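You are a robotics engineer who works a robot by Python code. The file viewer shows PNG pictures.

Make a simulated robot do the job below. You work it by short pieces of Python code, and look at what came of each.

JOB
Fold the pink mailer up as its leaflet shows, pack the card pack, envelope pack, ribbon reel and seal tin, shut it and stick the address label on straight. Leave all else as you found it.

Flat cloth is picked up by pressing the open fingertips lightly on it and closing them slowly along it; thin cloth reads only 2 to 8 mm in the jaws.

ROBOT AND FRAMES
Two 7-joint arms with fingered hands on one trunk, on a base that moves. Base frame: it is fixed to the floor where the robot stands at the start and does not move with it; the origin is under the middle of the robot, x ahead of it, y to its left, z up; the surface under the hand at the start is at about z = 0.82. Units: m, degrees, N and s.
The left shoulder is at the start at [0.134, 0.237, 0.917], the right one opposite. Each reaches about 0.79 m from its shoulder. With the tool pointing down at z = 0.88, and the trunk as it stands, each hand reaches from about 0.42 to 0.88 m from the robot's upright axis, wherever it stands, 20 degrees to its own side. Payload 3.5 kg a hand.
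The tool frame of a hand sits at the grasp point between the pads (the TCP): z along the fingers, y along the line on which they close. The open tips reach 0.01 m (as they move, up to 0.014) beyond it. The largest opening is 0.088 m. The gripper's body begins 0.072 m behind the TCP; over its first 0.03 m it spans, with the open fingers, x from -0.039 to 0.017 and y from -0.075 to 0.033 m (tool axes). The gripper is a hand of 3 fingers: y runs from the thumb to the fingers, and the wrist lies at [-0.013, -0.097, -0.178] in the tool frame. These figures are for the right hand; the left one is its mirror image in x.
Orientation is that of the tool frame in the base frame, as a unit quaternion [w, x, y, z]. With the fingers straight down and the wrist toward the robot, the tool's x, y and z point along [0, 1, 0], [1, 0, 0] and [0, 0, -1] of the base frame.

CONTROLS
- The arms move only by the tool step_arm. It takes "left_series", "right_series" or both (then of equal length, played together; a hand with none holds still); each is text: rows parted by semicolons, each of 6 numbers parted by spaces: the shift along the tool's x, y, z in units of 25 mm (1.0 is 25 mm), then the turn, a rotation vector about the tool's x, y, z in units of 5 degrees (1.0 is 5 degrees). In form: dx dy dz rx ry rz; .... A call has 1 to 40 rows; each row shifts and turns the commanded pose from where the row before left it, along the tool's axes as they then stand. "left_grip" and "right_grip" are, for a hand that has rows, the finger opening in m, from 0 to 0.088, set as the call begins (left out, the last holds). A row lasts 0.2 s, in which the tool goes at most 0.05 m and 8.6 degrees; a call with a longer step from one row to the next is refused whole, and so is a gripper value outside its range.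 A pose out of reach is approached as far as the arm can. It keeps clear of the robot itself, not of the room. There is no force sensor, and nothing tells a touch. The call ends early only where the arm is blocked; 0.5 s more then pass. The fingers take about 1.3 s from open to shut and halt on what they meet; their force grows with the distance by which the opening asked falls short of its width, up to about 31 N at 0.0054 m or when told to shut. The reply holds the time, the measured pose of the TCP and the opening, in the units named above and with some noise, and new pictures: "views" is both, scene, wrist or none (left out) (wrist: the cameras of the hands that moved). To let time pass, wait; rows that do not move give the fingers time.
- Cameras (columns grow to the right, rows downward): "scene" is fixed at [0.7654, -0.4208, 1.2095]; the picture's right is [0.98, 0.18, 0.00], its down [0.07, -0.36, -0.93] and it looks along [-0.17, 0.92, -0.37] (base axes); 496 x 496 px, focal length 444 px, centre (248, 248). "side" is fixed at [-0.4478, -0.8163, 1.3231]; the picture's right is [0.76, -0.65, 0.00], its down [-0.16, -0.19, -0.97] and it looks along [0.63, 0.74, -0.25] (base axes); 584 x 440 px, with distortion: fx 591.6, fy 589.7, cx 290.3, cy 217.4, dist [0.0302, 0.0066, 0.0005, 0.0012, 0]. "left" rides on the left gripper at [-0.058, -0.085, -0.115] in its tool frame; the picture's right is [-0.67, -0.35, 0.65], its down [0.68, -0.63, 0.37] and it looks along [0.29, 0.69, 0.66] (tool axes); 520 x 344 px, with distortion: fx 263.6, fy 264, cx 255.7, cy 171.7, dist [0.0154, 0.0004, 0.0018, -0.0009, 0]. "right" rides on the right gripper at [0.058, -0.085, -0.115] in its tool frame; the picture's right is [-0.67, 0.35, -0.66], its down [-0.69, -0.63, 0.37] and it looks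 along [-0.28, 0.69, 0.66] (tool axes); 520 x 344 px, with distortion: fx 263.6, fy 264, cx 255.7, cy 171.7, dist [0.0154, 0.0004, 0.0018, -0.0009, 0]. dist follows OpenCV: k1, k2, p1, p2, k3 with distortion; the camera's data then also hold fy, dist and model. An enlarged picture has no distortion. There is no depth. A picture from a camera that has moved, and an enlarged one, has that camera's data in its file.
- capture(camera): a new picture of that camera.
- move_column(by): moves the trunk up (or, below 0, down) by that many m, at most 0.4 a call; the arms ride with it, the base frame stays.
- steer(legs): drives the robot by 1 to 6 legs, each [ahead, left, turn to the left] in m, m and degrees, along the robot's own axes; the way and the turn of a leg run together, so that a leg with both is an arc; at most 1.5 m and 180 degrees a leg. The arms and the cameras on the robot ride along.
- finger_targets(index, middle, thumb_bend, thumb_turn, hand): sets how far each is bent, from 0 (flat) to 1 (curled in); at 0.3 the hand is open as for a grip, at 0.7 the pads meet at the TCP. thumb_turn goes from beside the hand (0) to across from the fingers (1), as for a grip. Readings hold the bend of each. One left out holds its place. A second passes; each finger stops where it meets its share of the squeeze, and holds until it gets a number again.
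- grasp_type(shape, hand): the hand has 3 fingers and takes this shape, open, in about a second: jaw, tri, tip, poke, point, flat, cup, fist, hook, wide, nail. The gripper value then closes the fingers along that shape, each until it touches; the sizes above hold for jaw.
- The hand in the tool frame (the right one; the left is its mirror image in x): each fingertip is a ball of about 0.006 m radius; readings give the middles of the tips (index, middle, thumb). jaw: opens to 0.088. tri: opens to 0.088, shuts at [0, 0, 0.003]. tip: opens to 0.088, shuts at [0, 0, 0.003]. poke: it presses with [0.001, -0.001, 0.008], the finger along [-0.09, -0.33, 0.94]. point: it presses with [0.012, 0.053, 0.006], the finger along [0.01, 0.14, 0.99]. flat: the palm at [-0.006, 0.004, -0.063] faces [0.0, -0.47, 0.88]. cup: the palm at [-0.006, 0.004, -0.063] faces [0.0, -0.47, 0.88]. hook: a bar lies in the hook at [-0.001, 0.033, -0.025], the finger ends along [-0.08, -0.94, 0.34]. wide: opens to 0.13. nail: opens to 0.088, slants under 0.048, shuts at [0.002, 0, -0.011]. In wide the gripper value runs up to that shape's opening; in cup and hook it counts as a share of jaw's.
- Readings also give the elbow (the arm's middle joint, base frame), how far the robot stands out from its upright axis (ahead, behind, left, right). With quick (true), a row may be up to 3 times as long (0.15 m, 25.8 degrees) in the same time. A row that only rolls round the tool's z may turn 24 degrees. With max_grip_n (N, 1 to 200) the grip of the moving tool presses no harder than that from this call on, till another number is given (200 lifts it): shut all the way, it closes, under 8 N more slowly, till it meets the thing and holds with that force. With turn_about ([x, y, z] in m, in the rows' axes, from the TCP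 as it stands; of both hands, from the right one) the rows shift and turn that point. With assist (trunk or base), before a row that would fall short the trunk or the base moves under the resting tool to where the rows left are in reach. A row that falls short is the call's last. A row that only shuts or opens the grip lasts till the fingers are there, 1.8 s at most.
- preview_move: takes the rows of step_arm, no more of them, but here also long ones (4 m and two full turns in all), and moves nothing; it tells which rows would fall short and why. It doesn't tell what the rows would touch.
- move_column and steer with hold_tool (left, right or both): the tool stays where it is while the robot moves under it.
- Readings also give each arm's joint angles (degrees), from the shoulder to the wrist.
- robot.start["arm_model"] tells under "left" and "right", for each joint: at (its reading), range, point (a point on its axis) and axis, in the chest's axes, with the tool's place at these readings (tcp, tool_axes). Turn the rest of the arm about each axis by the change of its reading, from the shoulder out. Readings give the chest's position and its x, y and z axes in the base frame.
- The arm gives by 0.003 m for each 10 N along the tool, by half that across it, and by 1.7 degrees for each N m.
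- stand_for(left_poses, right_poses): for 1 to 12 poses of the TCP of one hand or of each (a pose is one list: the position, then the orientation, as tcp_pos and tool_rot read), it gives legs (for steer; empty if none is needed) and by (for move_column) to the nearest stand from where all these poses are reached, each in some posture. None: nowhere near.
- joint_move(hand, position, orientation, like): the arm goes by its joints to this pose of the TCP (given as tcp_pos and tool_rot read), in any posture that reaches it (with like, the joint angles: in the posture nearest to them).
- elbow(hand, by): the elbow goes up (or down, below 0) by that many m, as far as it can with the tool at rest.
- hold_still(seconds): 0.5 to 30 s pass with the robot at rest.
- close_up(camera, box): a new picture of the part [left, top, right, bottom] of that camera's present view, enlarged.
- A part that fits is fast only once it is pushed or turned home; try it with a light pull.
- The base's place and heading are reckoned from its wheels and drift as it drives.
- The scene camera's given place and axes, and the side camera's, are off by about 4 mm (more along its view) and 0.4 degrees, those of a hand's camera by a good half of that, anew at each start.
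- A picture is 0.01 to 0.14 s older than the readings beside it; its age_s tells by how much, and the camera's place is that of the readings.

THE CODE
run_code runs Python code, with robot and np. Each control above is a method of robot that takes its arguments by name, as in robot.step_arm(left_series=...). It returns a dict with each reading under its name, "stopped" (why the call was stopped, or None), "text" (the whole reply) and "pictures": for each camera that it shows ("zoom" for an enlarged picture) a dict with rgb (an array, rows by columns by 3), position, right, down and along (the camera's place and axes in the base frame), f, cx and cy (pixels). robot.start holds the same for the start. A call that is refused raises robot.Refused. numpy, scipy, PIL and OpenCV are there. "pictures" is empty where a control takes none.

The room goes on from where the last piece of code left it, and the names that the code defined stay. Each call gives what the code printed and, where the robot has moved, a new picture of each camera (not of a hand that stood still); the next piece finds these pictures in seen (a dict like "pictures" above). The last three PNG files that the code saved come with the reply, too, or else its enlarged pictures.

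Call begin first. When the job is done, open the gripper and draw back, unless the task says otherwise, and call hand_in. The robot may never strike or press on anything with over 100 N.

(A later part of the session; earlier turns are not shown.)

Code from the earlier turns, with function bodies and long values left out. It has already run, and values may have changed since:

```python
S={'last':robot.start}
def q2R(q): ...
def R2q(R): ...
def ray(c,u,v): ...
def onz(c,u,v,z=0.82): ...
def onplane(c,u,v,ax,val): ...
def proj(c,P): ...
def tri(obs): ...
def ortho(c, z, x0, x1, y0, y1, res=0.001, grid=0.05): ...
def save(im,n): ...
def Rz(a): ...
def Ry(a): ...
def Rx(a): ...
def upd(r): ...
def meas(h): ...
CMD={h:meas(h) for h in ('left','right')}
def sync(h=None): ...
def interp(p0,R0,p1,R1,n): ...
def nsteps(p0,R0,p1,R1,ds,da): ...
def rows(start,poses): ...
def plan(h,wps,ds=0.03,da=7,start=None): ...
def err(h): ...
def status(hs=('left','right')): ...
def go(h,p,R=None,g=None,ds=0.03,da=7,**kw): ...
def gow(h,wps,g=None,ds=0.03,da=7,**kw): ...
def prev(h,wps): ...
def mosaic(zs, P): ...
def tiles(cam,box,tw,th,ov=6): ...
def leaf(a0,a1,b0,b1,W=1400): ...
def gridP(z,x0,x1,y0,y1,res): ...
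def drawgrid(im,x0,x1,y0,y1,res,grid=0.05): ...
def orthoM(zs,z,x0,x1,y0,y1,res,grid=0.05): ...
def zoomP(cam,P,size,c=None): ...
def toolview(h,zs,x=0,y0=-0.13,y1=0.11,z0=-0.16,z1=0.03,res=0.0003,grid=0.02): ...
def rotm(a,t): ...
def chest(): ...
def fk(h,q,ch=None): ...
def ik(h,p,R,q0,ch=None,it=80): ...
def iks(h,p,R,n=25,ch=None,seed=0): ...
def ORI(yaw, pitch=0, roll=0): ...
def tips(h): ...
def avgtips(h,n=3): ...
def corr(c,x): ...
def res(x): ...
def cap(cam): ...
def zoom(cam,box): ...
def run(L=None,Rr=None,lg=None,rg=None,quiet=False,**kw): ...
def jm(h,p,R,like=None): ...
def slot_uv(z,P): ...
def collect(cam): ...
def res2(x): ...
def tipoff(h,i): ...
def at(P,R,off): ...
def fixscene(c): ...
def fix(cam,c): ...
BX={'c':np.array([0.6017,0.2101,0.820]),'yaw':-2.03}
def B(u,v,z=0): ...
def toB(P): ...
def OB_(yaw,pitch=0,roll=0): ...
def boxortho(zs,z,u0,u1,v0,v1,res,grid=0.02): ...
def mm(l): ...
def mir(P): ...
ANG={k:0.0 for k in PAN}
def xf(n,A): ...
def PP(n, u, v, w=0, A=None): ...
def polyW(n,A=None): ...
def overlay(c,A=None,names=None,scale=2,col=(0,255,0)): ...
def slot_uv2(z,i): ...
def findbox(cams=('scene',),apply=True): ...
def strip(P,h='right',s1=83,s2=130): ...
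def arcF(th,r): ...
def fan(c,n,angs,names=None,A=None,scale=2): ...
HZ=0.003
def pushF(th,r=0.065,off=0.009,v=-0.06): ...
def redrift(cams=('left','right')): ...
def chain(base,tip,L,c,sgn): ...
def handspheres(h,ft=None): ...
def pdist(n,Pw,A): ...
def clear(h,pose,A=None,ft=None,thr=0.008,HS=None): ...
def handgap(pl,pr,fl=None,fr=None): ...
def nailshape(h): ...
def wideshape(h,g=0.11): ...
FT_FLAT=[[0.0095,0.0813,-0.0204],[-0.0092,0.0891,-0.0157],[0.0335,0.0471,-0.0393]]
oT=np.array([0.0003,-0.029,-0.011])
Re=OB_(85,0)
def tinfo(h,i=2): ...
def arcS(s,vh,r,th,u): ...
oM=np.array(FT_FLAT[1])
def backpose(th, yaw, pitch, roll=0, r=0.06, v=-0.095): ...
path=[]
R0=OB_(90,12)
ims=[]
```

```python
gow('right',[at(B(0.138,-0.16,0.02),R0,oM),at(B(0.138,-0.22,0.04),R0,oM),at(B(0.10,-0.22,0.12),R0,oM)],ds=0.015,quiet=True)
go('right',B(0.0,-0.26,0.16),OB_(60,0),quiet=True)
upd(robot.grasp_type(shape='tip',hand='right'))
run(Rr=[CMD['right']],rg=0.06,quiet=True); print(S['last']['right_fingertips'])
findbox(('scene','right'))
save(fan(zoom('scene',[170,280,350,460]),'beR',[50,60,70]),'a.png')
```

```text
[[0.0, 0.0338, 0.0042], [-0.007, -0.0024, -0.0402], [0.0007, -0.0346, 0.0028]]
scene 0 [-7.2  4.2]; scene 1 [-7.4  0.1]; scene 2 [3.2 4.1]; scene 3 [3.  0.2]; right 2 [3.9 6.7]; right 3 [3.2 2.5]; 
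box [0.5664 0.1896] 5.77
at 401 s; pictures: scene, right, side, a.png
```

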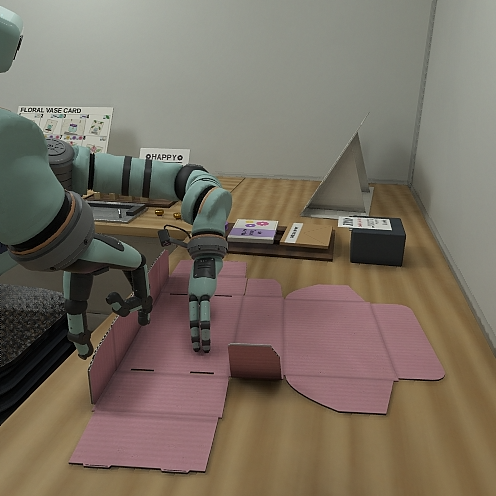

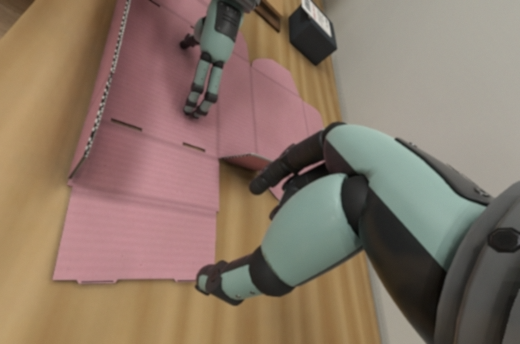

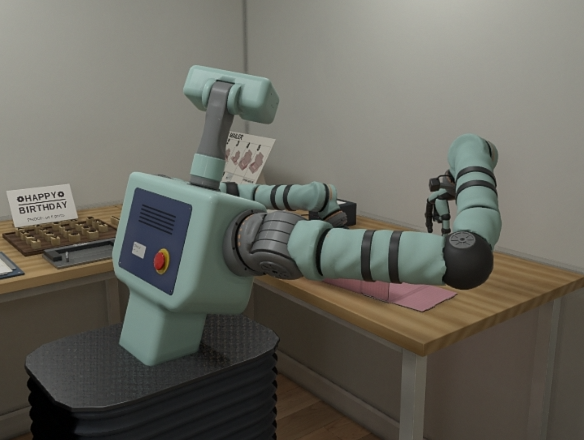

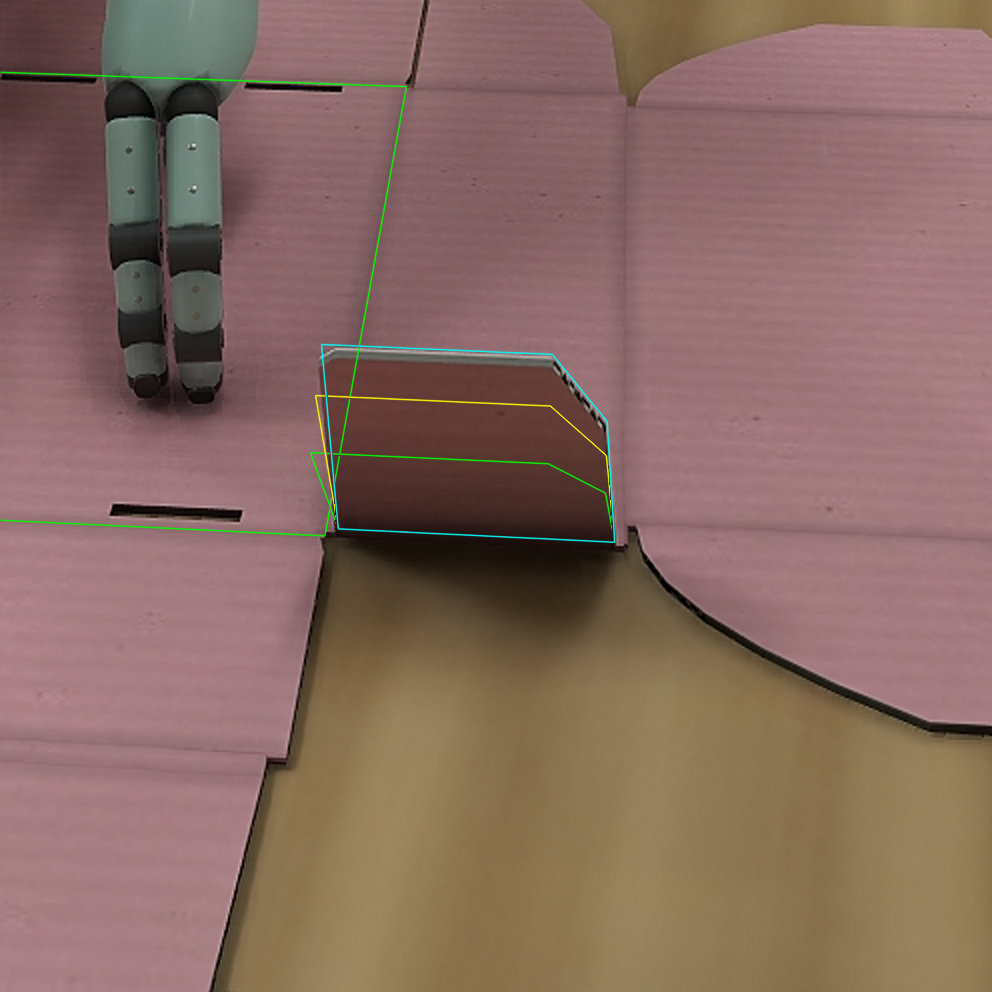

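```python
ANG['beR']=69
FT_TIP0=[[0.0,0.007,0.003],[-0.007,-0.0024,-0.0402],[0.0,-0.007,0.003]]
def earpose(th,phi=85,r=0.045,l=0.055):
    P=PP('beR',0.080+r,-(0.117+l),-0.0014,dict(ANG,back=th,beR=phi))
    lean=np.interp(th,[0,90],[0,22])
    R=Rz(BX['yaw'])@Ry(-lean)@ORI(90,0)
    return at(P,R,np.array([0,0,0.003]))
for th in (0,30,60,90):
    A=dict(ANG,back=th,beR=85); P=earpose(th)
    print(th,toB(P[0]),clear('right',P,A,FT_TIP0),handgap(CMD['left'],P,None,FT_TIP0),clear('left',CMD['left'],A))
P=earpose(0,72)
prev('right',[(P[0]+[0,0,0.07],P[1]),P,earpose(30),earpose(60),earpose(90)])
gow('right',[(P[0]+[0,0,0.07],P[1])]); gow('right',[P],ds=0.012)
run(Rr=[CMD['right']],rg=0.0,max_grip_n=8); print(S['last']['right_fingertips'],toB(tips('right')))
```

```text
0 [ 0.125  -0.1232  0.0607] ['beR-thumb2 -1o'] (82, 'middle0', 'index1') ['base-index2 -6i', 'table-index2 -3']
30 [ 0.0913 -0.1232  0.0758] ['beR-thumb2 -1o'] (61, 'middle0', 'index1') ['base-index2 -6i', 'table-index2 -3']
60 [ 0.0544 -0.1232  0.0722] ['beR-thumb2 -1o'] (42, 'middle0', 'index1') ['base-index2 -6i', 'table-index2 -3']
90 [ 0.0242 -0.1232  0.0508] ['beR-thumb2 -1o'] (34, 'middle0', 'index1') ['base-index2 -6i', 'table-index2 -3']
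every row is in reach
right fingertips at the last pose, as now bent (base frame): [[0.602, 0.103, 0.868], [0.596, 0.065, 0.911], [0.609, 0.035, 0.869]]
right p [0.7052 0.0675 0.9491] err mm [ 0.8 -0.   1.2] deg [-0.1  0.2  0.2] w 0.0632 q [94.0, 43.2, -35.6, 59.0, 142.0, -120.6, -16.2] elb [0.4808, -0.1304, 1.0167]
clock 403.3 trunk [-0.115, 0.34] base [0.0722, 0.2027, -0.0]
right p [0.7059 0.0672 0.8784] err mm [ 1.5 -0.3  0.5] deg [-0.   0.   0.2] w 0.0632 q [85.2, 41.7, -33.9, 63.0, 133.9, -113.9, -22.4] elb [0.4714, -0.1384, 0.972]
clock 405.0 trunk [-0.115, 0.34] base [0.0722, 0.2027, -0.0]
right p [0.7058 0.0675 0.8789] err mm [ 1.4 -0.   1. ] deg [-0.   0.   0.2] w 0.0 q [85.2, 41.7, -33.9, 62.9, 134.0, -113.9, -22.4] elb [0.4714, -0.1384, 0.972]
clock 407.7 trunk [-0.115, 0.34] base [0.0722, 0.2027, -0.0]
[[0.0022, 0.0027, 0.003], [-0.0066, -0.0026, -0.0406], [-0.0006, -0.0087, 0.0031]] [[ 0.1242 -0.1328  0.0559]
 [ 0.133  -0.1381  0.0995]
 [ 0.127  -0.1442  0.0558]]
at 408 s; pictures: scene, right, side
```

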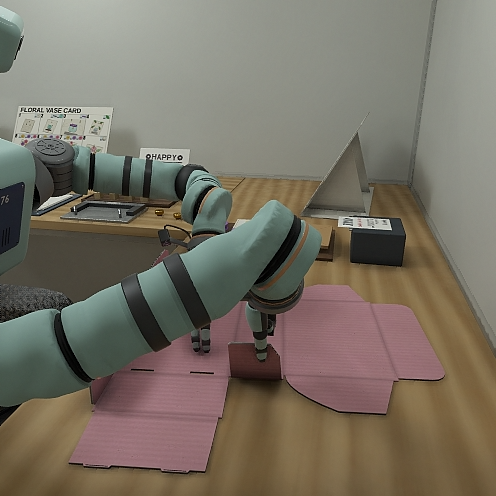

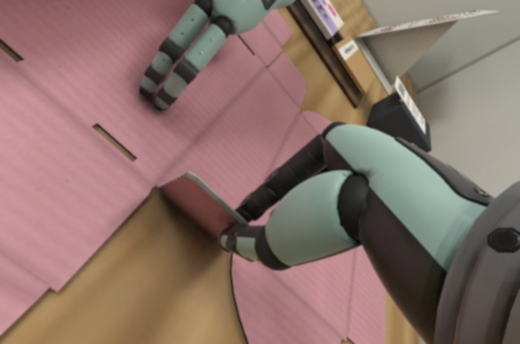

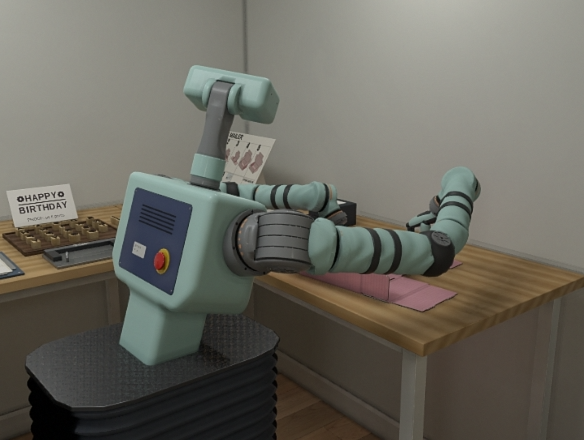

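```python
gow('right',[earpose(0,82)]+[earpose(th,82) for th in range(5,46,5)],ds=0.005); print(S['last']['right_fingertips'],toB(tips('right')))
save(overlay(cap('scene'),dict(ANG,back=45,beR=82),['base','back','lid','tuck','beR']),'a.png')
```

```text
right p [0.6533 0.0703 0.8974] err mm [ 1.7 -1.2  1.3] deg [-0.2 -0.2  0.2] w 0.0 q [75.1, 50.4, -28.3, 92.2, 126.1, -103.4, -17.1] elb [0.4384, -0.1922, 0.9484]
clock 412.2 trunk [-0.115, 0.34] base [0.0722, 0.2027, -0.0]
[[0.002, 0.002, 0.0023], [-0.0066, -0.0017, -0.05], [-0.0003, -0.0089, 0.0023]] [[ 0.0729 -0.1255  0.0747]
 [ 0.0713 -0.1289  0.1277]
 [ 0.0752 -0.1363  0.0752]]
at 412 s; pictures: scene, right, side, a.png
```

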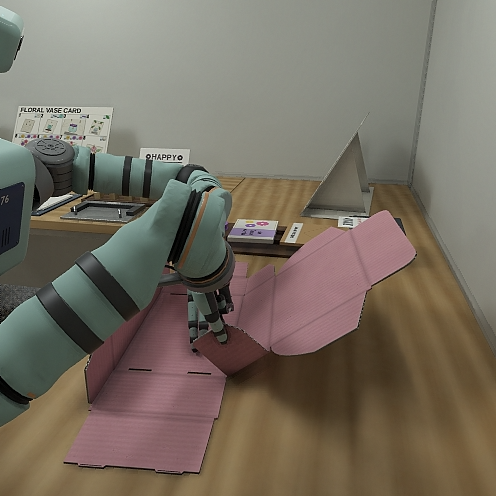

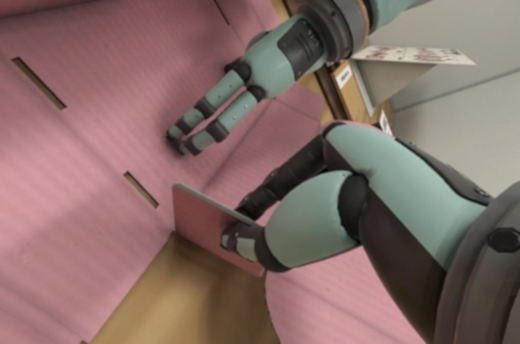

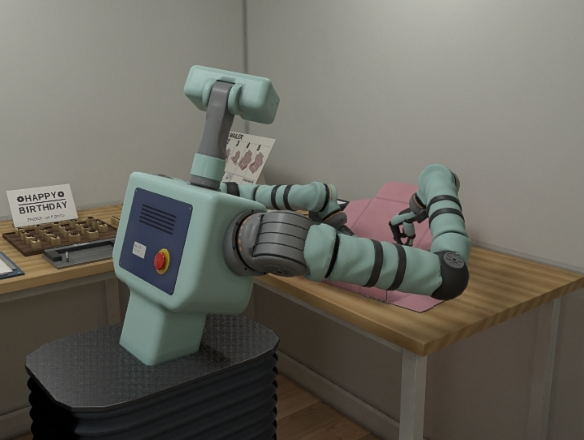

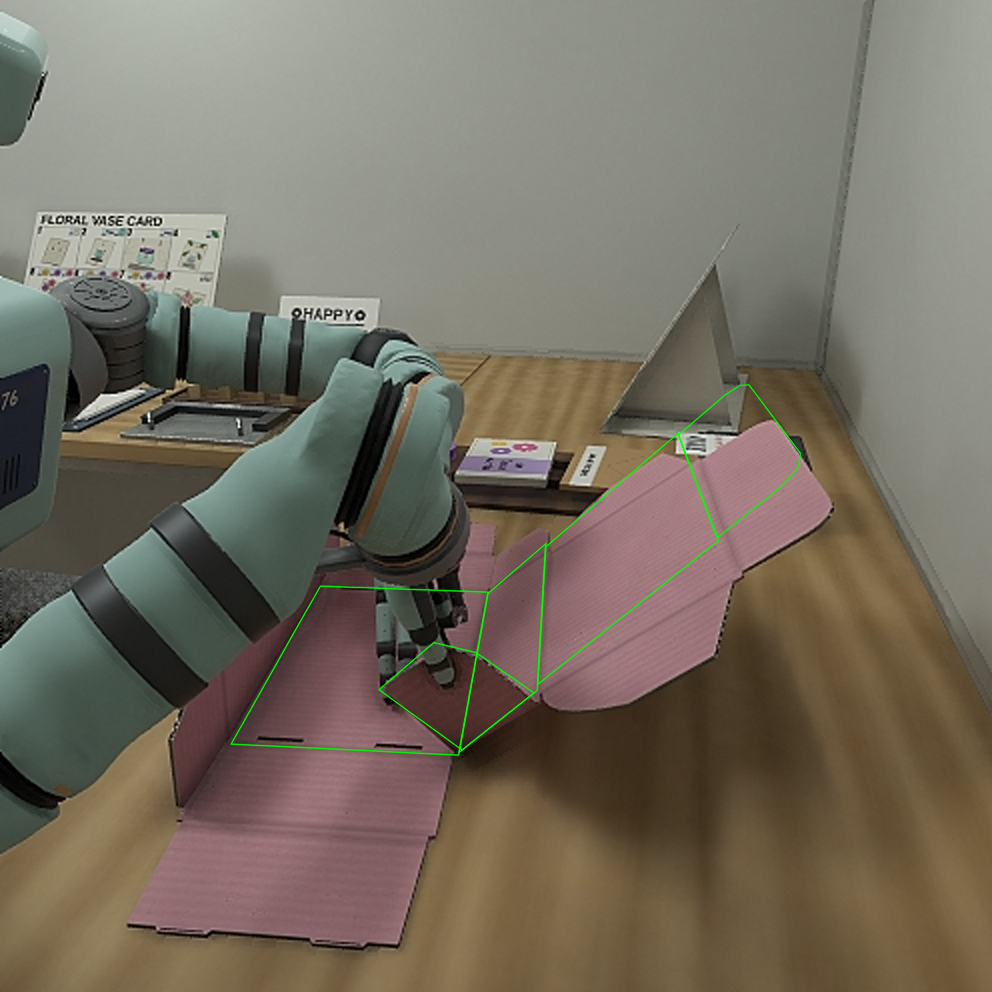

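```python
gow('right',[earpose(th,82) for th in range(50,91,5)],ds=0.005); print(S['last']['right_fingertips'],toB(tips('right')))
a=overlay(cap('scene'),dict(ANG,back=90,beR=82),['base','back','lid','tuck','beR'],scale=1)
gow('right',[earpose(th,80) for th in range(85,49,-5)],ds=0.006,quiet=True)
run(Rr=[CMD['right']],rg=0.04,quiet=True)
go('right',CMD['right'][0]+[-0.02,-0.01,0.06],ds=0.015,quiet=True)
go('right',B(-0.05,-0.28,0.16),OB_(60,0),quiet=True)
findbox(('scene','right'))
save(a,'a.png'); save(fan(cap('scene'),'back',[30,40,50,60],['back','lid']),'b.png')
```

```text
right p [0.6043 0.0653 0.8737] err mm [ 0.7 -1.4  2.9] deg [ 0.3 -0.3  0. ] w 0.0022 q [59.6, 53.4, -20.1, 114.0, 112.5, -94.6, -17.4] elb [0.3916, -0.2268, 0.907]
clock 416.1 trunk [-0.115, 0.34] base [0.0722, 0.2027, -0.0]
[[0.002, 0.0013, 0.0025], [-0.0066, -0.0017, -0.05], [-0.0003, -0.0089, 0.0023]] [[ 0.0243 -0.1262  0.0506]
 [ 0.0123 -0.1294  0.1025]
 [ 0.0263 -0.1364  0.0516]]
scene 0 [ 0.5 -1.7]; scene 1 [ 0.1 -0.5]; scene 2 [-3.5 -1.9]; scene 3 [-3.9 -0.7]; right 2 [-3.8 -0.8]; right 3 [-3.9  0.5]; 
box [0.5647 0.1886] 4.78
at 425 s; pictures: scene, right, side, a.png, b.png
```

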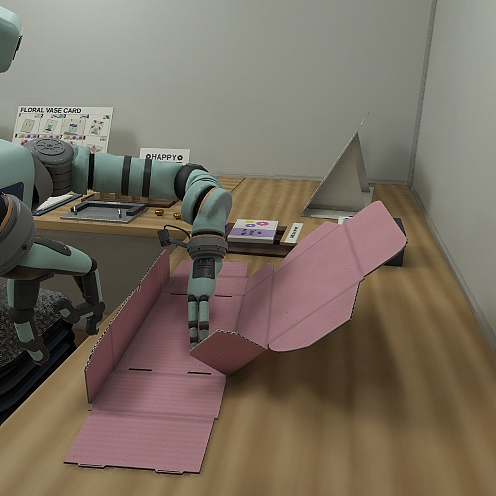

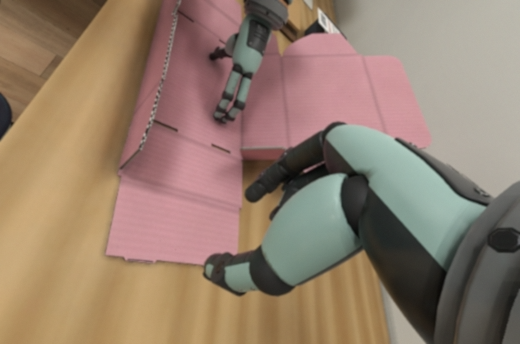

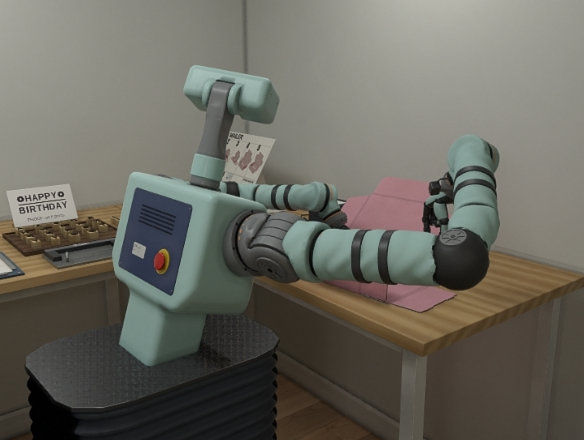

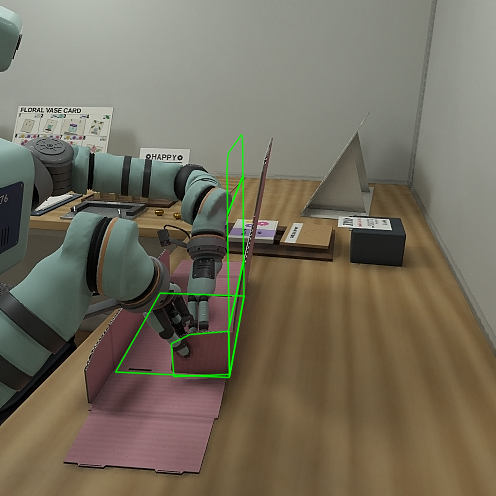

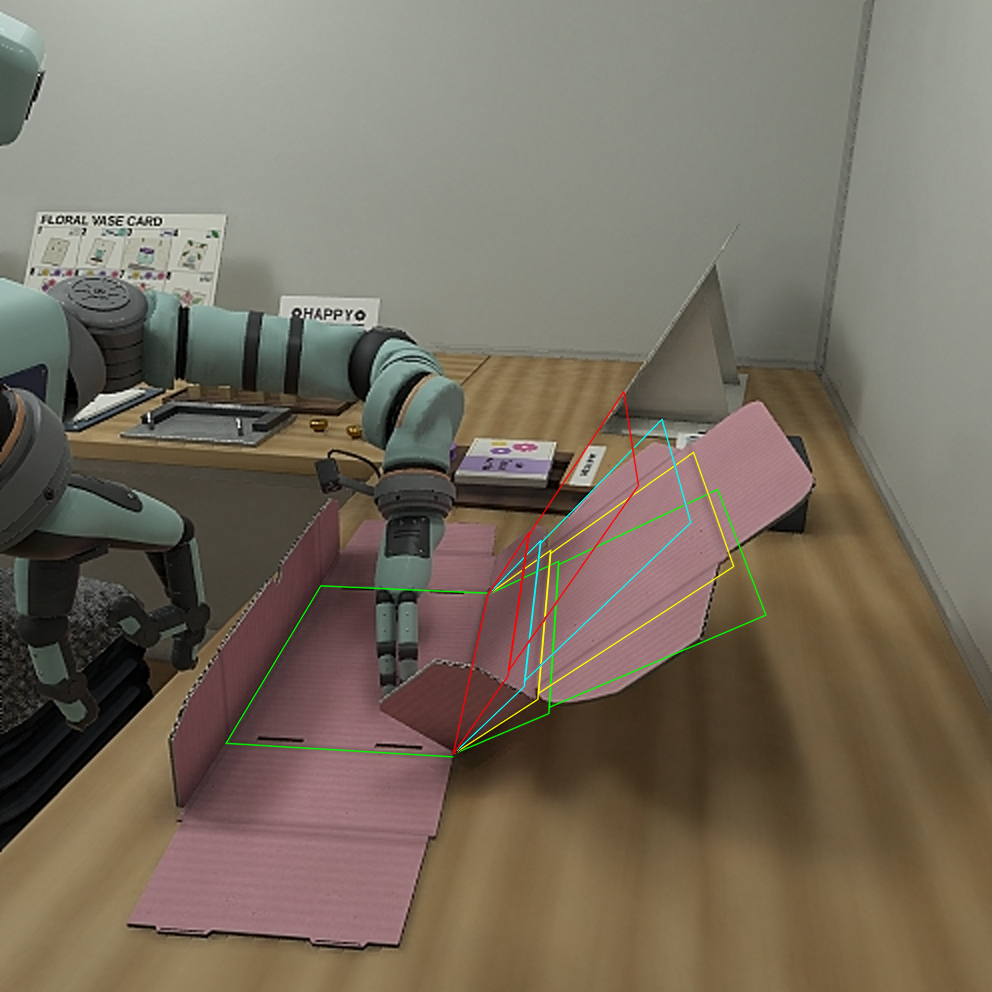

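```python
ANG.update(back=46,lid=-6,beR=70)
upd(robot.grasp_type(shape='poke',hand='right')); upd(robot.hold_still(seconds=1)); print(S['last']['right_fingertips'])
oP=tipoff('right',0)
Rp=Rz(BX['yaw'])@Ry(-25)@ORI(75,0)
def pk(phi,th=45,l=0.058,r=0.035,w=0.0075): return at(PP('beR',0.080+r,-(0.117+l),w,dict(ANG,back=th,beR=phi)),Rp,oP)
for phi in (88,70,45,20,0):
    A=dict(ANG,beR=min(phi,70),back=45); print(phi,toB(pk(phi)[0]),clear('right',pk(phi),A),handgap(CMD['left'],pk(phi)))
P=pk(88); up=(P[0]-0.06*Rp[:,2],Rp)
prev('right',[up,P,pk(45),pk(0)]);
```

```text
[[0.0018, 0.0002, 0.0022], [-0.008, -0.0025, -0.0387], [0.0053, -0.003, -0.0338]]
88 [ 0.0642 -0.1122  0.0716] [] (43, 'middle0', 'index1')
70 [ 0.065  -0.1304  0.0708] ['beR-index2 1i'] (57, 'middle0', 'index1')
45 [ 0.0726 -0.1534  0.0632] ['beR-index2 1i'] (72, 'middle0', 'index0')
20 [ 0.0863 -0.1696  0.0495] ['beR-index2 1i'] (83, 'middle0', 'index0')
0 [ 0.1    -0.1757  0.0358] ['beR-index2 1i'] (90, 'middle0', 'index0')
every row is in reach
right fingertips at the last pose, as now bent (base frame): [[0.679, 0.022, 0.854], [0.67, 0.016, 0.895], [0.661, 0.018, 0.885]]
at 428 s; pictures: scene, right, side
```

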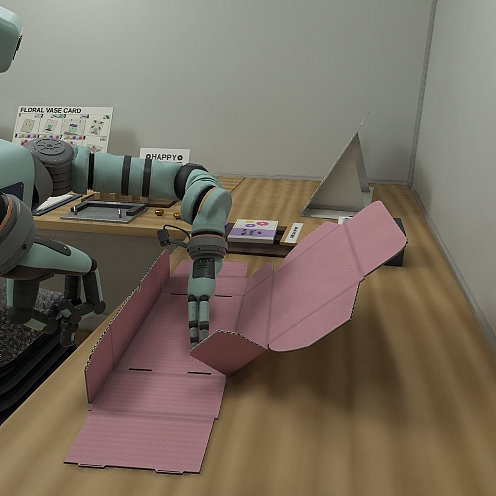

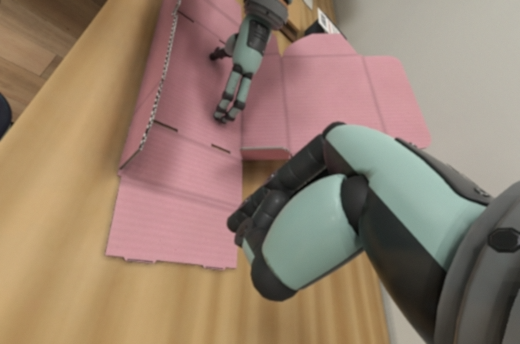

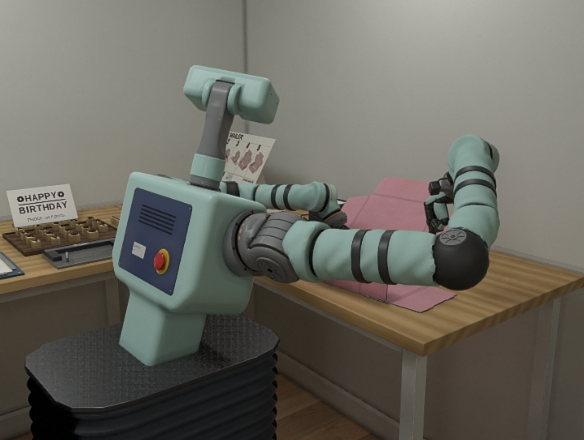

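```python
gow('right',[(up[0]+[0,0,0.02],Rp)]); gow('right',[up,pk(88)],ds=0.015,quiet=True)
gow('right',[pk(phi,np.interp(phi,[0,70],[42,45]),r=np.interp(phi,[0,70],[0.025,0.035])) for phi in range(80,-5,-7)],ds=0.008); tinfo('right',0)
a=cap('right')['rgb']; b=zoom('scene',[170,260,370,460])['rgb']
upd(robot.hold_still(seconds=2))
gow('right',[pk(20,45,0.07,0.025),pk(45,45,0.10,0.03)],ds=0.012,quiet=True)
go('right',B(-0.03,-0.28,0.16),OB_(60,0),quiet=True)
save(np.vstack([a[:,:496],b]),'a.png'); save(fan(zoom('scene',[170,260,370,460]),'beR',[10,20,30,40]),'b.png')
```

```text
right p [0.6144 0.0795 0.9677] err mm [ 1.6 -0.5  1.7] deg [0.1 0.1 0. ] w 0.0001 q [72.8, 60.5, -23.6, 117.0, 108.7, -87.6, 3.2] elb [0.4143, -0.2324, 0.9765]
clock 429.9 trunk [-0.115, 0.34] base [0.0722, 0.2027, -0.0]
right p [0.6766 0.0216 0.8455] err mm [0.6 0.4 0.5] deg [ 0.1  0.3 -0.1] w 0.0001 q [55.5, 53.9, -19.1, 102.9, 101.2, -79.5, -24.5] elb [0.3742, -0.2336, 0.8939]
clock 434.7 trunk [-0.115, 0.34] base [0.0722, 0.2027, -0.0]
right err [0.6 0.4 0.5] [ 0.1  0.3 -0.1] tipB [  97.6 -174.4   22.9] [0.0014, 0.001, 0.0024]
at 440 s; pictures: scene, right, side, a.png, b.png
```

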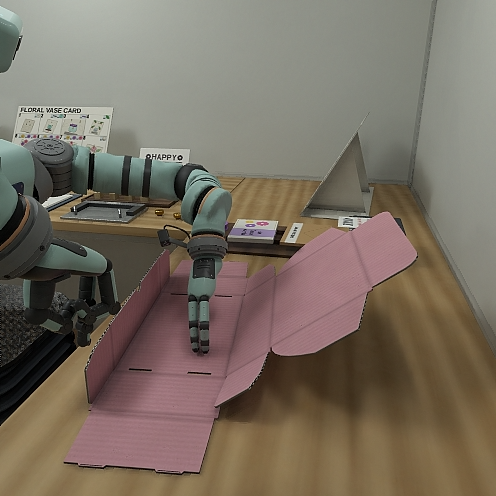

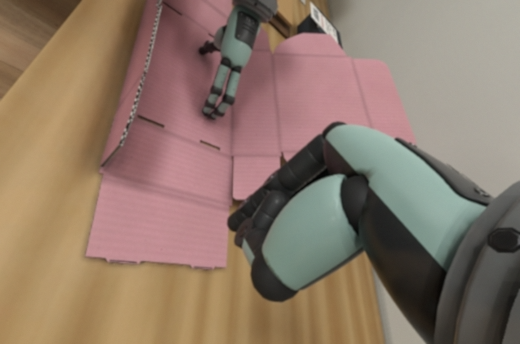

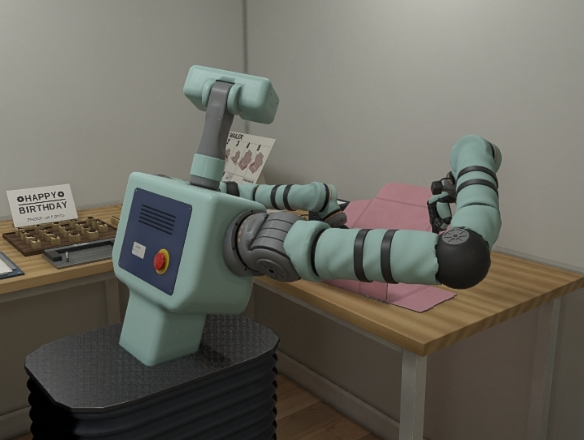

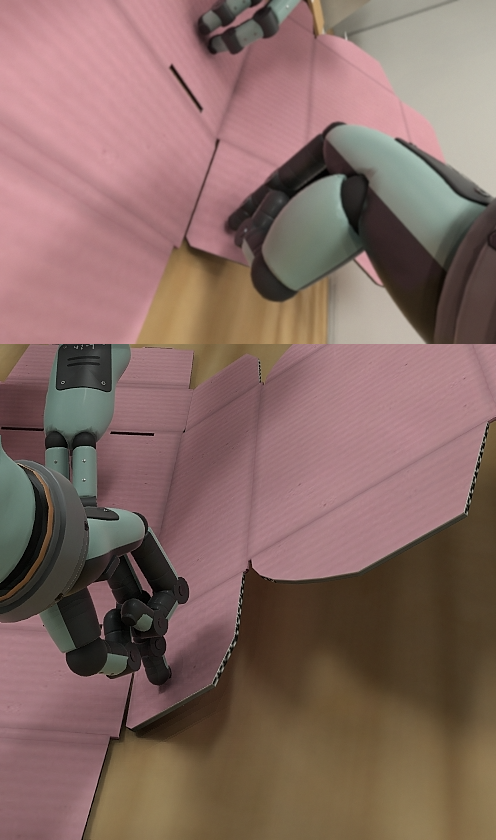

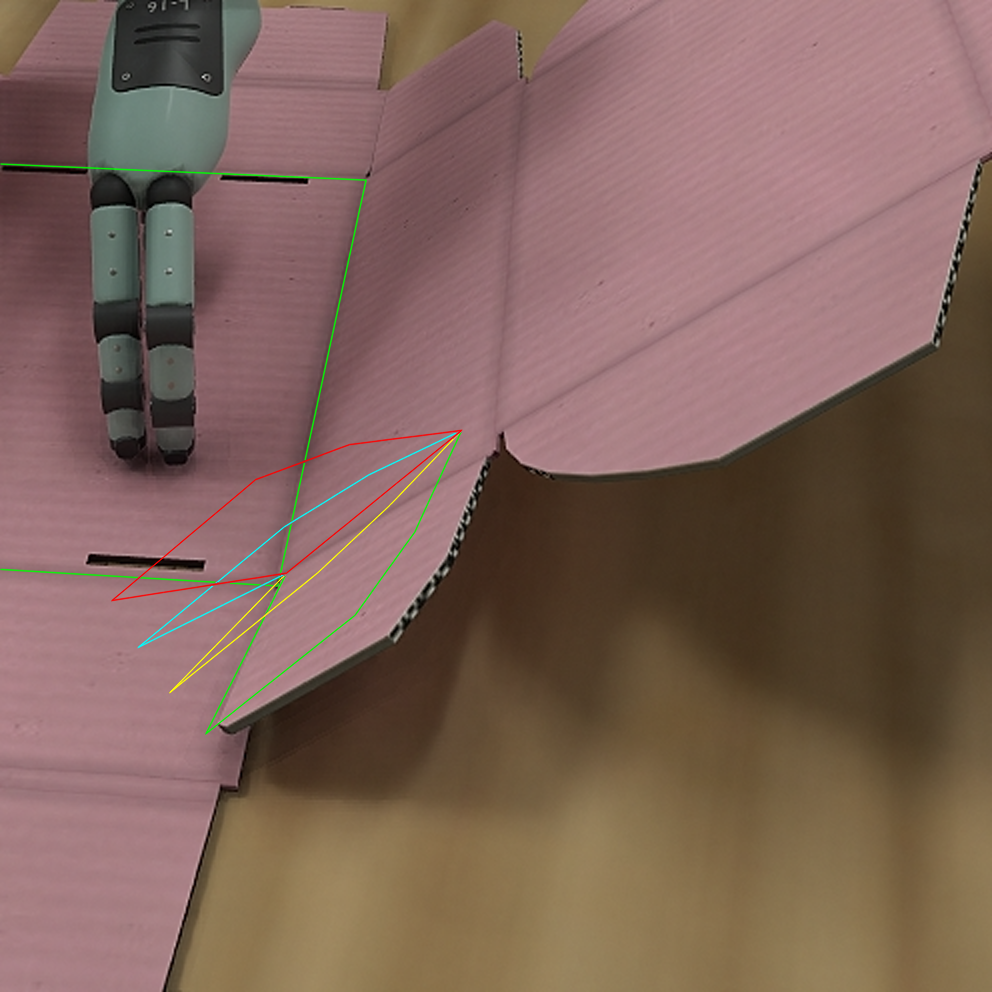

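```python
ANG.update(back=38,lid=-6,beR=8,beL=3)
FT_WIDE_L=S['last']['left_fingertips']
for u,v,yaw in ((-0.04,0.16,-90),(-0.045,0.17,-90),(-0.04,0.175,-80)):
    pl=(B(u,v,0.004),OB_(yaw))
    print(u,v,yaw,[ (th,clear('left',pl,dict(ANG,back=th,lid=ld),thr=0.006)[:]) for th,ld in ((120,3),(132,6))])
path=[]
for th in (30,45,60,75,90,105,120,130):
    yaw=np.interp(th,[30,60,130],[98,106,106]); P=backpose(th,yaw,14,r=0.058,v=-0.085); path.append(P)
    A=dict(ANG,back=th,beR=10,lid=0)
    print(th,clear('right',P,A,FT_FLAT,0.004))
R0=OB_(98,14)
prev('right',[at(B(0.145,-0.24,0.05),R0,oM),at(B(0.145,-0.22,0.012),R0,oM),at(B(0.145,-0.09,0.012),R0,oM)]+path);
```

```text
-0.04 0.16 -90 [(120, ['base-middle2 -3i', 'rollL-thumb2 -1i', 'table-middle2 -0']), (132, ['base-middle2 -3i', 'rollL-thumb2 -1i', 'dustL-palm -1i', 'table-middle2 -0'])]
-0.045 0.17 -90 [(120, ['base-middle2 -3i', 'sideL-index2 4i', 'rollL-thumb2 -1i', 'table-middle2 -0']), (132, ['base-middle2 -3i', 'sideL-index2 4i', 'rollL-thumb2 -1i', 'dustL-palm 5i', 'table-middle2 -0'])]
-0.04 0.175 -80 [(120, ['base-middle2 -3i', 'sideL-middle2 -2i', 'rollL-thumb2 -1i', 'table-middle2 -0']), (132, ['base-middle2 -3i', 'sideL-middle2 -2i', 'rollL-thumb2 -1i', 'dustL-palm 5i', 'table-middle2 -0'])]
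30 ['back-index1 -8i', 'lid-middle1 -3o', 'beR-thumb1 -9i', 'dustR-middle0 -3i']
45 ['back-index1 -8o', 'lid-middle1 3o', 'beR-thumb2 -7i', 'dustR-palm -1o']
60 ['back-index1 -5o', 'lid-index1 1o', 'beR-thumb2 -7i', 'dustR-index0 -2o']
75 ['back-index1 -1o', 'lid-index1 1o', 'beR-thumb2 -7o', 'dustR-index1 1o']
90 ['back-index2 0o', 'lid-index1 3o', 'beR-thumb2 -8i', 'dustR-index1 4o']
105 ['back-index2 0o', 'beR-thumb2 -0o', 'dustR-thumb2 2i']
120 ['back-index2 0o', 'lid-index2 3o', 'dustR-thumb2 -2o']
130 ['back-index2 0o', 'lid-index2 2o', 'dustR-thumb2 -2o']
right hand would fall short: row 1, 2, 3, 6 (row 1: the arm is stretched; short by 0.035 m and 6.0 degrees; another posture of the arm reaches the last pose; with assist the robot looks for a place from which the rows are in reach)
right fingertips at the last pose, as now bent (base frame): [[0.649, 0.029, 0.842], [0.663, 0.019, 0.882], [0.65, 0.016, 0.877]]
at 440 s; pictures: scene, side
```

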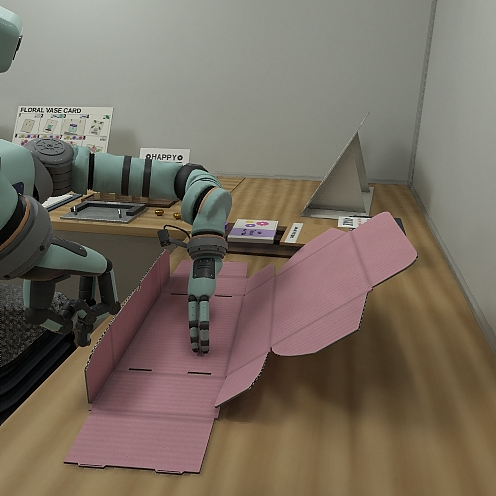

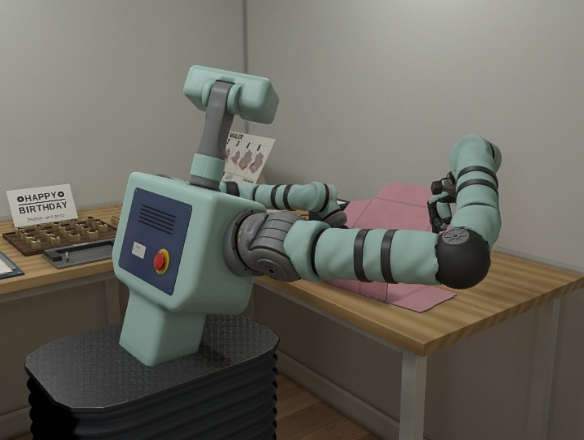

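```python
def mirft(ft): a=np.array(ft,float).copy(); a[:,0]*=-1; return a
FT_FLAT_L=mirft(FT_FLAT); oML=FT_FLAT_L[1]; HSF=handspheres('left',FT_FLAT_L)
fdir=np.array([0,0.8,0.6])
def flatR(yaw,pitch,rho):
    R=OB_(yaw,pitch); return rotm(R@fdir,np.radians(rho))@R
def backposeL(th,yaw,pitch,rho,r=0.056,v=0.088):
    R=flatR(yaw,pitch,rho); t=np.radians(th); d=np.array([np.cos(t),0,np.sin(t)]); n=np.array([np.sin(t),0,-np.cos(t)])
    P=at(B(*(np.array([0.080,v,HZ])+r*d)),R,oML)
    C,rad,nm=HSF; Q=toB(P[0]+C@R.T); sel=Q[:,1]<0.120
    depth=(rad+0.003-(Q-np.array([0.080,0,HZ]))@n)[sel].max()
    return (P[0]+Rz(BX['yaw'])@n*depth,R)
def minang(h,P,n,A,HS,rng=range(0,91,5)):
    C,r,nm=HS; Pw=P[0]+C@P[1].T
    for a in list(rng)[::-1]:
        d,w=pdist(n,Pw,dict(A,**{n:a}))
        if (d-r).min()<0: return a+5
    return 0
path=[]
for th in (33,45,60,75,90,105,120,130):
    yaw=-np.interp(th,[30,70,130],[95,102,102]); P=backposeL(th,yaw,12,np.interp(th,[30,130],[12,50])); path.append(P)
    A=dict(ANG,back=th,beL=10,lid=0)
    print(th,np.round(toB(P[0]+P[1]@oML),3),clear('left',P,A,FT_FLAT_L,0.004),'ear',minang('left',P,'beL',A,HSF),'cam',np.round(P[0]+P[1]@np.array([-0.06,-0.09,-0.12]),3),[ (int(m),np.round(e,2)) for m,q,e in iks('left',P[0],P[1],6)[:1]])
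FT_WIDE_R=mirft(FT_WIDE_L)
for u,v,yaw in ((-0.04,-0.165,90),):
    pr=(B(u,v,0.004),OB_(yaw))
    print(u,v,yaw,[ (th,clear('right',pr,dict(ANG,back=th,lid=ld),FT_WIDE_R,thr=0.006)[:]) for th,ld in ((120,3),(132,6))])
```

```text
33 [0.145 0.088 0.006] ['back-index1 -1o', 'beL-palm -11o', 'dustL-middle0 4o', 'table-index2 -1'] ear 95 cam [0.642 0.492 0.877] [(48, array([0.43, 0.57, 0.89]))]
45 [0.142 0.088 0.02 ] ['back-index1 0o', 'beL-index0 -3o', 'dustL-palm 4o'] ear 25 cam [0.651 0.496 0.887] [(50, array([0.43, 0.57, 0.9 ]))]
60 [0.132 0.088 0.037] ['back-index1 -0o', 'beL-index0 -1o'] ear 55 cam [0.655 0.499 0.899] [(52, array([0.44, 0.58, 0.91]))]
75 [0.119 0.088 0.05 ] ['back-index1 0o', 'beL-index1 0o'] ear 10 cam [0.654 0.5   0.907] [(53, array([0.43, 0.58, 0.91]))]
90 [0.104 0.088 0.059] ['back-index1 0o', 'beL-index1 1o'] ear 10 cam [0.644 0.5   0.912] [(19, array([0.43, 0.53, 0.86]))]
105 [0.087 0.088 0.063] ['back-index1 0o', 'beL-thumb2 0o'] ear 10 cam [0.634 0.5   0.912] [(36, array([0.42, 0.57, 0.87]))]
120 [0.071 0.088 0.062] ['back-index2 0o', 'beL-thumb2 2o'] ear 10 cam [0.625 0.499 0.909] [(19, array([0.41, 0.53, 0.84]))]
130 [0.061 0.088 0.06 ] ['back-index2 0o', 'beL-thumb2 2o'] ear 10 cam [0.619 0.498 0.904] [(19, array([0.4 , 0.53, 0.83]))]
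-0.04 -0.165 90 [(120, ['base-middle2 -3i', 'rollR-thumb2 -1i', 'table-middle2 -0']), (132, ['base-middle2 -3i', 'rollR-thumb2 -1i', 'dustR-palm 1i', 'table-middle2 -0'])]
at 440 s; pictures: none, as the robot has not moved
```

```python
def elbow_up(h,zmin=0.96):
    z=S['last'][h+'_elbow'][2]
    if z<zmin:
        r=upd(robot.elbow(hand=h,by=float(zmin-z+0.02))); print('elbow',h,r[h+'_elbow'],r[h+'_joint angles'])
def shape(h,sh,g=None,n=200):
    upd(robot.grasp_type(shape=sh,hand=h))
    if g is not None: grip(h,g,n)
    else: upd(robot.hold_still(seconds=0.8))
def grip(h,g,n=200):
    return run(L=[CMD[h]],lg=g,quiet=True,max_grip_n=n) if h=='left' else run(Rr=[CMD[h]],rg=g,quiet=True,max_grip_n=n)
go('left',CMD['left'][0]+[0,0,0.03],ds=0.01,quiet=True)
go('left',B(0.0,0.10,0.12),quiet=True)
go('left',B(0.05,0.30,0.16),OB_(-85,5))
shape('left','flat'); print(S['last']['left_fingertips'])
shape('right','jaw',0.088)
gow('right',[(B(0.0,-0.125,0.12),OB_(88)),(B(0.0,-0.125,0.025),OB_(88))]); elbow_up('right')
findbox(('scene','left'))
go('right',B(0.0,-0.125,0.007),ds=0.005)
P38=backposeL(38,-95,12,6,r=0.058); print(toB(P38[0]+P38[1]@oML))
off=Rz(BX['yaw'])@np.array([0,0.125,0])
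gow('left',[(P38[0]+off+[0,0,0.09],P38[1])]); elbow_up('left',1.0)
C,r_,nm=HSF; Pw=P38[0]+off+C@P38[1].T; sel=Pw[:,1]>0.48; print('lowest near tray',(Pw[sel,2]-r_[sel]).min(),Pw[sel][(Pw[sel,2]-r_[sel]).argmin()])
```

```text
left p [0.5898 0.4911 0.9781] err mm [ 0.2 -0.6 -1.9] deg [ 0.1  0.2 -0. ] w 0.1097 q [77.4, 89.1, -39.0, 95.1, 159.3, -94.8, -21.9] elb [0.3242, 0.7043, 1.0676]
clock 444.3 trunk [-0.115, 0.34] base [0.0722, 0.2027, -0.0]
[[-0.0086, 0.0818, -0.0208], [0.0088, 0.0887, -0.0173], [-0.0338, 0.0469, -0.0391]]
right p [0.5756 0.0632 0.844 ] err mm [ 0.4 -0.8 -1. ] deg [-0.   0.1  0.1] w 0.0856 q [64.8, 56.0, -30.2, 106.1, 128.2, -99.0, -7.4] elb [0.4075, -0.2274, 0.9294]
clock 450.6 trunk [-0.115, 0.34] base [0.0722, 0.2027, -0.0]
elbow right [0.4042, -0.2429, 0.9729] [72.4, 64.1, -43.4, 106.5, 130.4, -85.6, -14.9]
scene 0 [ 0.3 -0.1]; scene 2 [ 0.4 -0.3]; left 0 [ 0.7 -1.4]; left 1 [ 0.6 -1.3]; left 2 [ 0.4 -4.1]; left 3 [-0.  -4.2]; 
box [0.5653 0.1867] 4.81
right p [0.5759 0.0622 0.8323] err mm [0.1 0.1 5.3] deg [ 0.7 -0.1 -0. ] w 0.0857 q [70.0, 63.6, -43.0, 106.2, 128.9, -84.3, -17.0] elb [0.4008, -0.2453, 0.9662]
clock 452.6 trunk [-0.115, 0.34] base [0.0722, 0.2027, -0.0]
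[0.1484 0.088  0.0097]
left p [0.6946 0.4942 0.8836] err mm [ 1.3 -1.3 -1.6] deg [ 0.1  0.1 -0.1] w 0.0809 q [76.4, 63.0, -36.3, 60.3, 155.6, -109.2, -45.9] elb [0.4129, 0.6447, 0.9898]
clock 454.2 trunk [-0.115, 0.34] base [0.0722, 0.2027, -0.0]
elbow left [0.4119, 0.6496, 1.0115] [81.2, 67.0, -48.8, 60.7, 161.5, -103.0, -51.8]
lowest near tray 0.8402040981672318 [0.6644 0.4846 0.8474]
at 455 s; pictures: scene, right, left, side, 688_zoom.png, 689_zoom.png, 690_zoom.png
```

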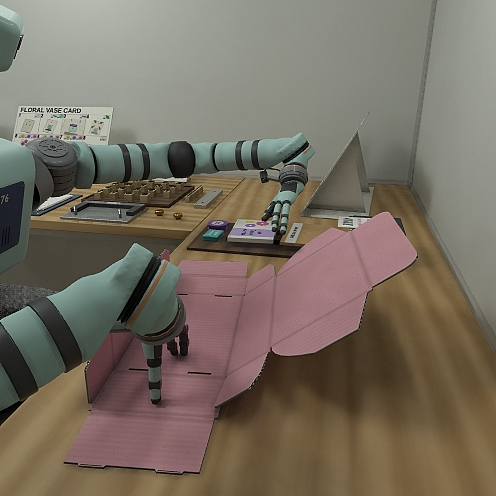

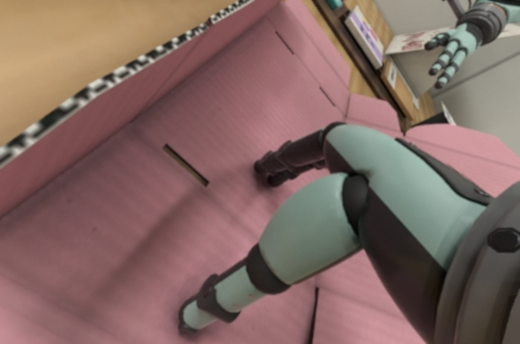

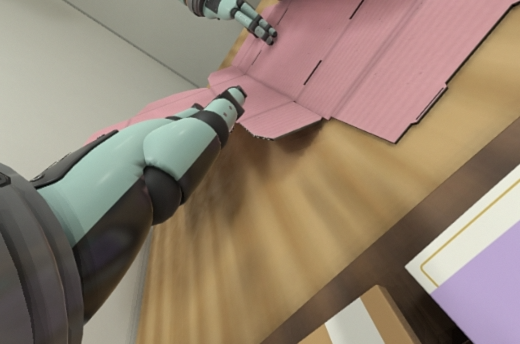

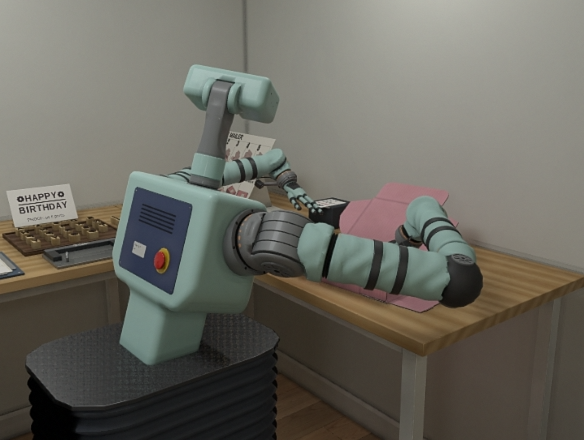

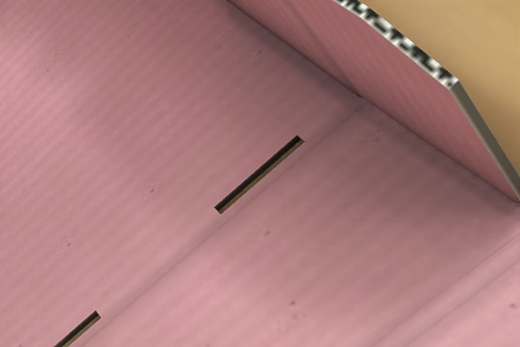

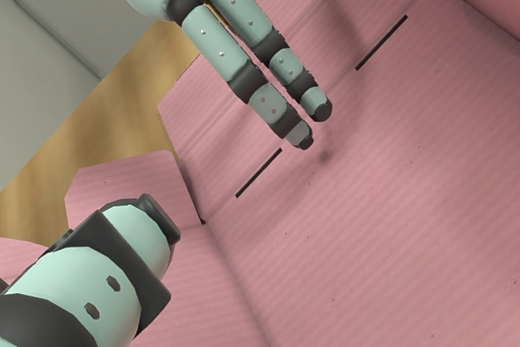

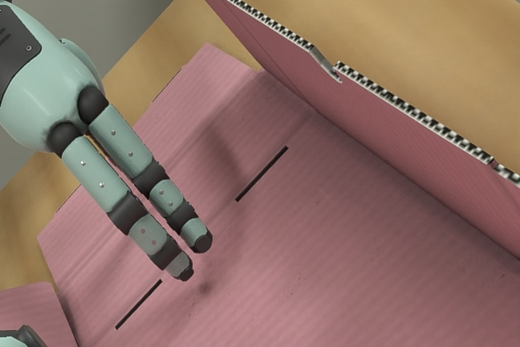

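```python
BX['c']=np.array([0.5652,0.188,0.82])
def bp(th): return backposeL(th,-np.interp(th,[30,70,130],[95,102,102]),12,np.interp(th,[40,130],[7,50]),r=np.interp(th,[40,70],[0.058,0.057]))
P40=bp(41); ev=Rz(BX['yaw'])@np.array([0,1.,0])
gow('left',[(P40[0]+0.125*ev+[0,0,0.014],P40[1])],ds=0.015); elbow_up('left',0.98)
gow('left',[(P40[0]+0.07*ev+[0,0,0.003],P40[1]),P40],ds=0.01); tinfo('left',1)
a=np.vstack([cap('left')['rgb'][:,:496],cap('right')['rgb'][:,:496]])
gow('left',[bp(th) for th in range(45,89,4)],ds=0.007); tinfo('left',1)
b=np.vstack([cap('left')['rgb'][:,:496],cap('right')['rgb'][:,:496]])
save(np.hstack([a,b]),'a.png')
save(overlay(cap('scene'),dict(ANG,back=86,lid=-5),['base','back','lid','tuck','beR']),'b.png')
```

```text
left p [0.6967 0.4959 0.8152] err mm [ 1.2 -0.7  0.4] deg [0.1 0.  0.2] w 0.0809 q [70.7, 58.9, -35.7, 57.2, 151.0, -105.7, -56.4] elb [0.4128, 0.6346, 0.9541]
clock 456.4 trunk [-0.115, 0.34] base [0.0722, 0.2027, -0.0]
elbow left [0.4144, 0.6405, 0.9902] [78.1, 64.4, -55.7, 57.5, 161.8, -96.5, -65.4]
left p [0.7074 0.3709 0.8001] err mm [ 1.4 -1.2 -0.7] deg [-0.   0.3 -0.2] w 0.0 q [76.6, 51.7, -47.4, 64.7, 143.5, -86.9, -54.5] elb [0.4399, 0.5974, 0.9544]
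clock 460.7 trunk [-0.115, 0.34] base [0.0722, 0.2027, -0.0]
left err [ 1.4 -1.2 -0.7] [-0.   0.3 -0.2] tipB [147.5  86.4  13.9] [0.0093, 0.0893, -0.0149]
left p [0.7035 0.3642 0.8456] err mm [ 2.9  0.5 -1.4] deg [0.2 0.1 0.1] w 0.0803 q [74.0, 55.0, -39.9, 75.7, 140.3, -86.5, -68.7] elb [0.428, 0.6149, 0.9542]
clock 463.5 trunk [-0.115, 0.34] base [0.0722, 0.2027, -0.0]
left err [ 2.9  0.5 -1.4] [0.2 0.1 0.1] tipB [112.9  87.7  55.4] [0.0093, 0.0893, -0.0149]
at 465 s; pictures: scene, left, side, a.png, b.png
```

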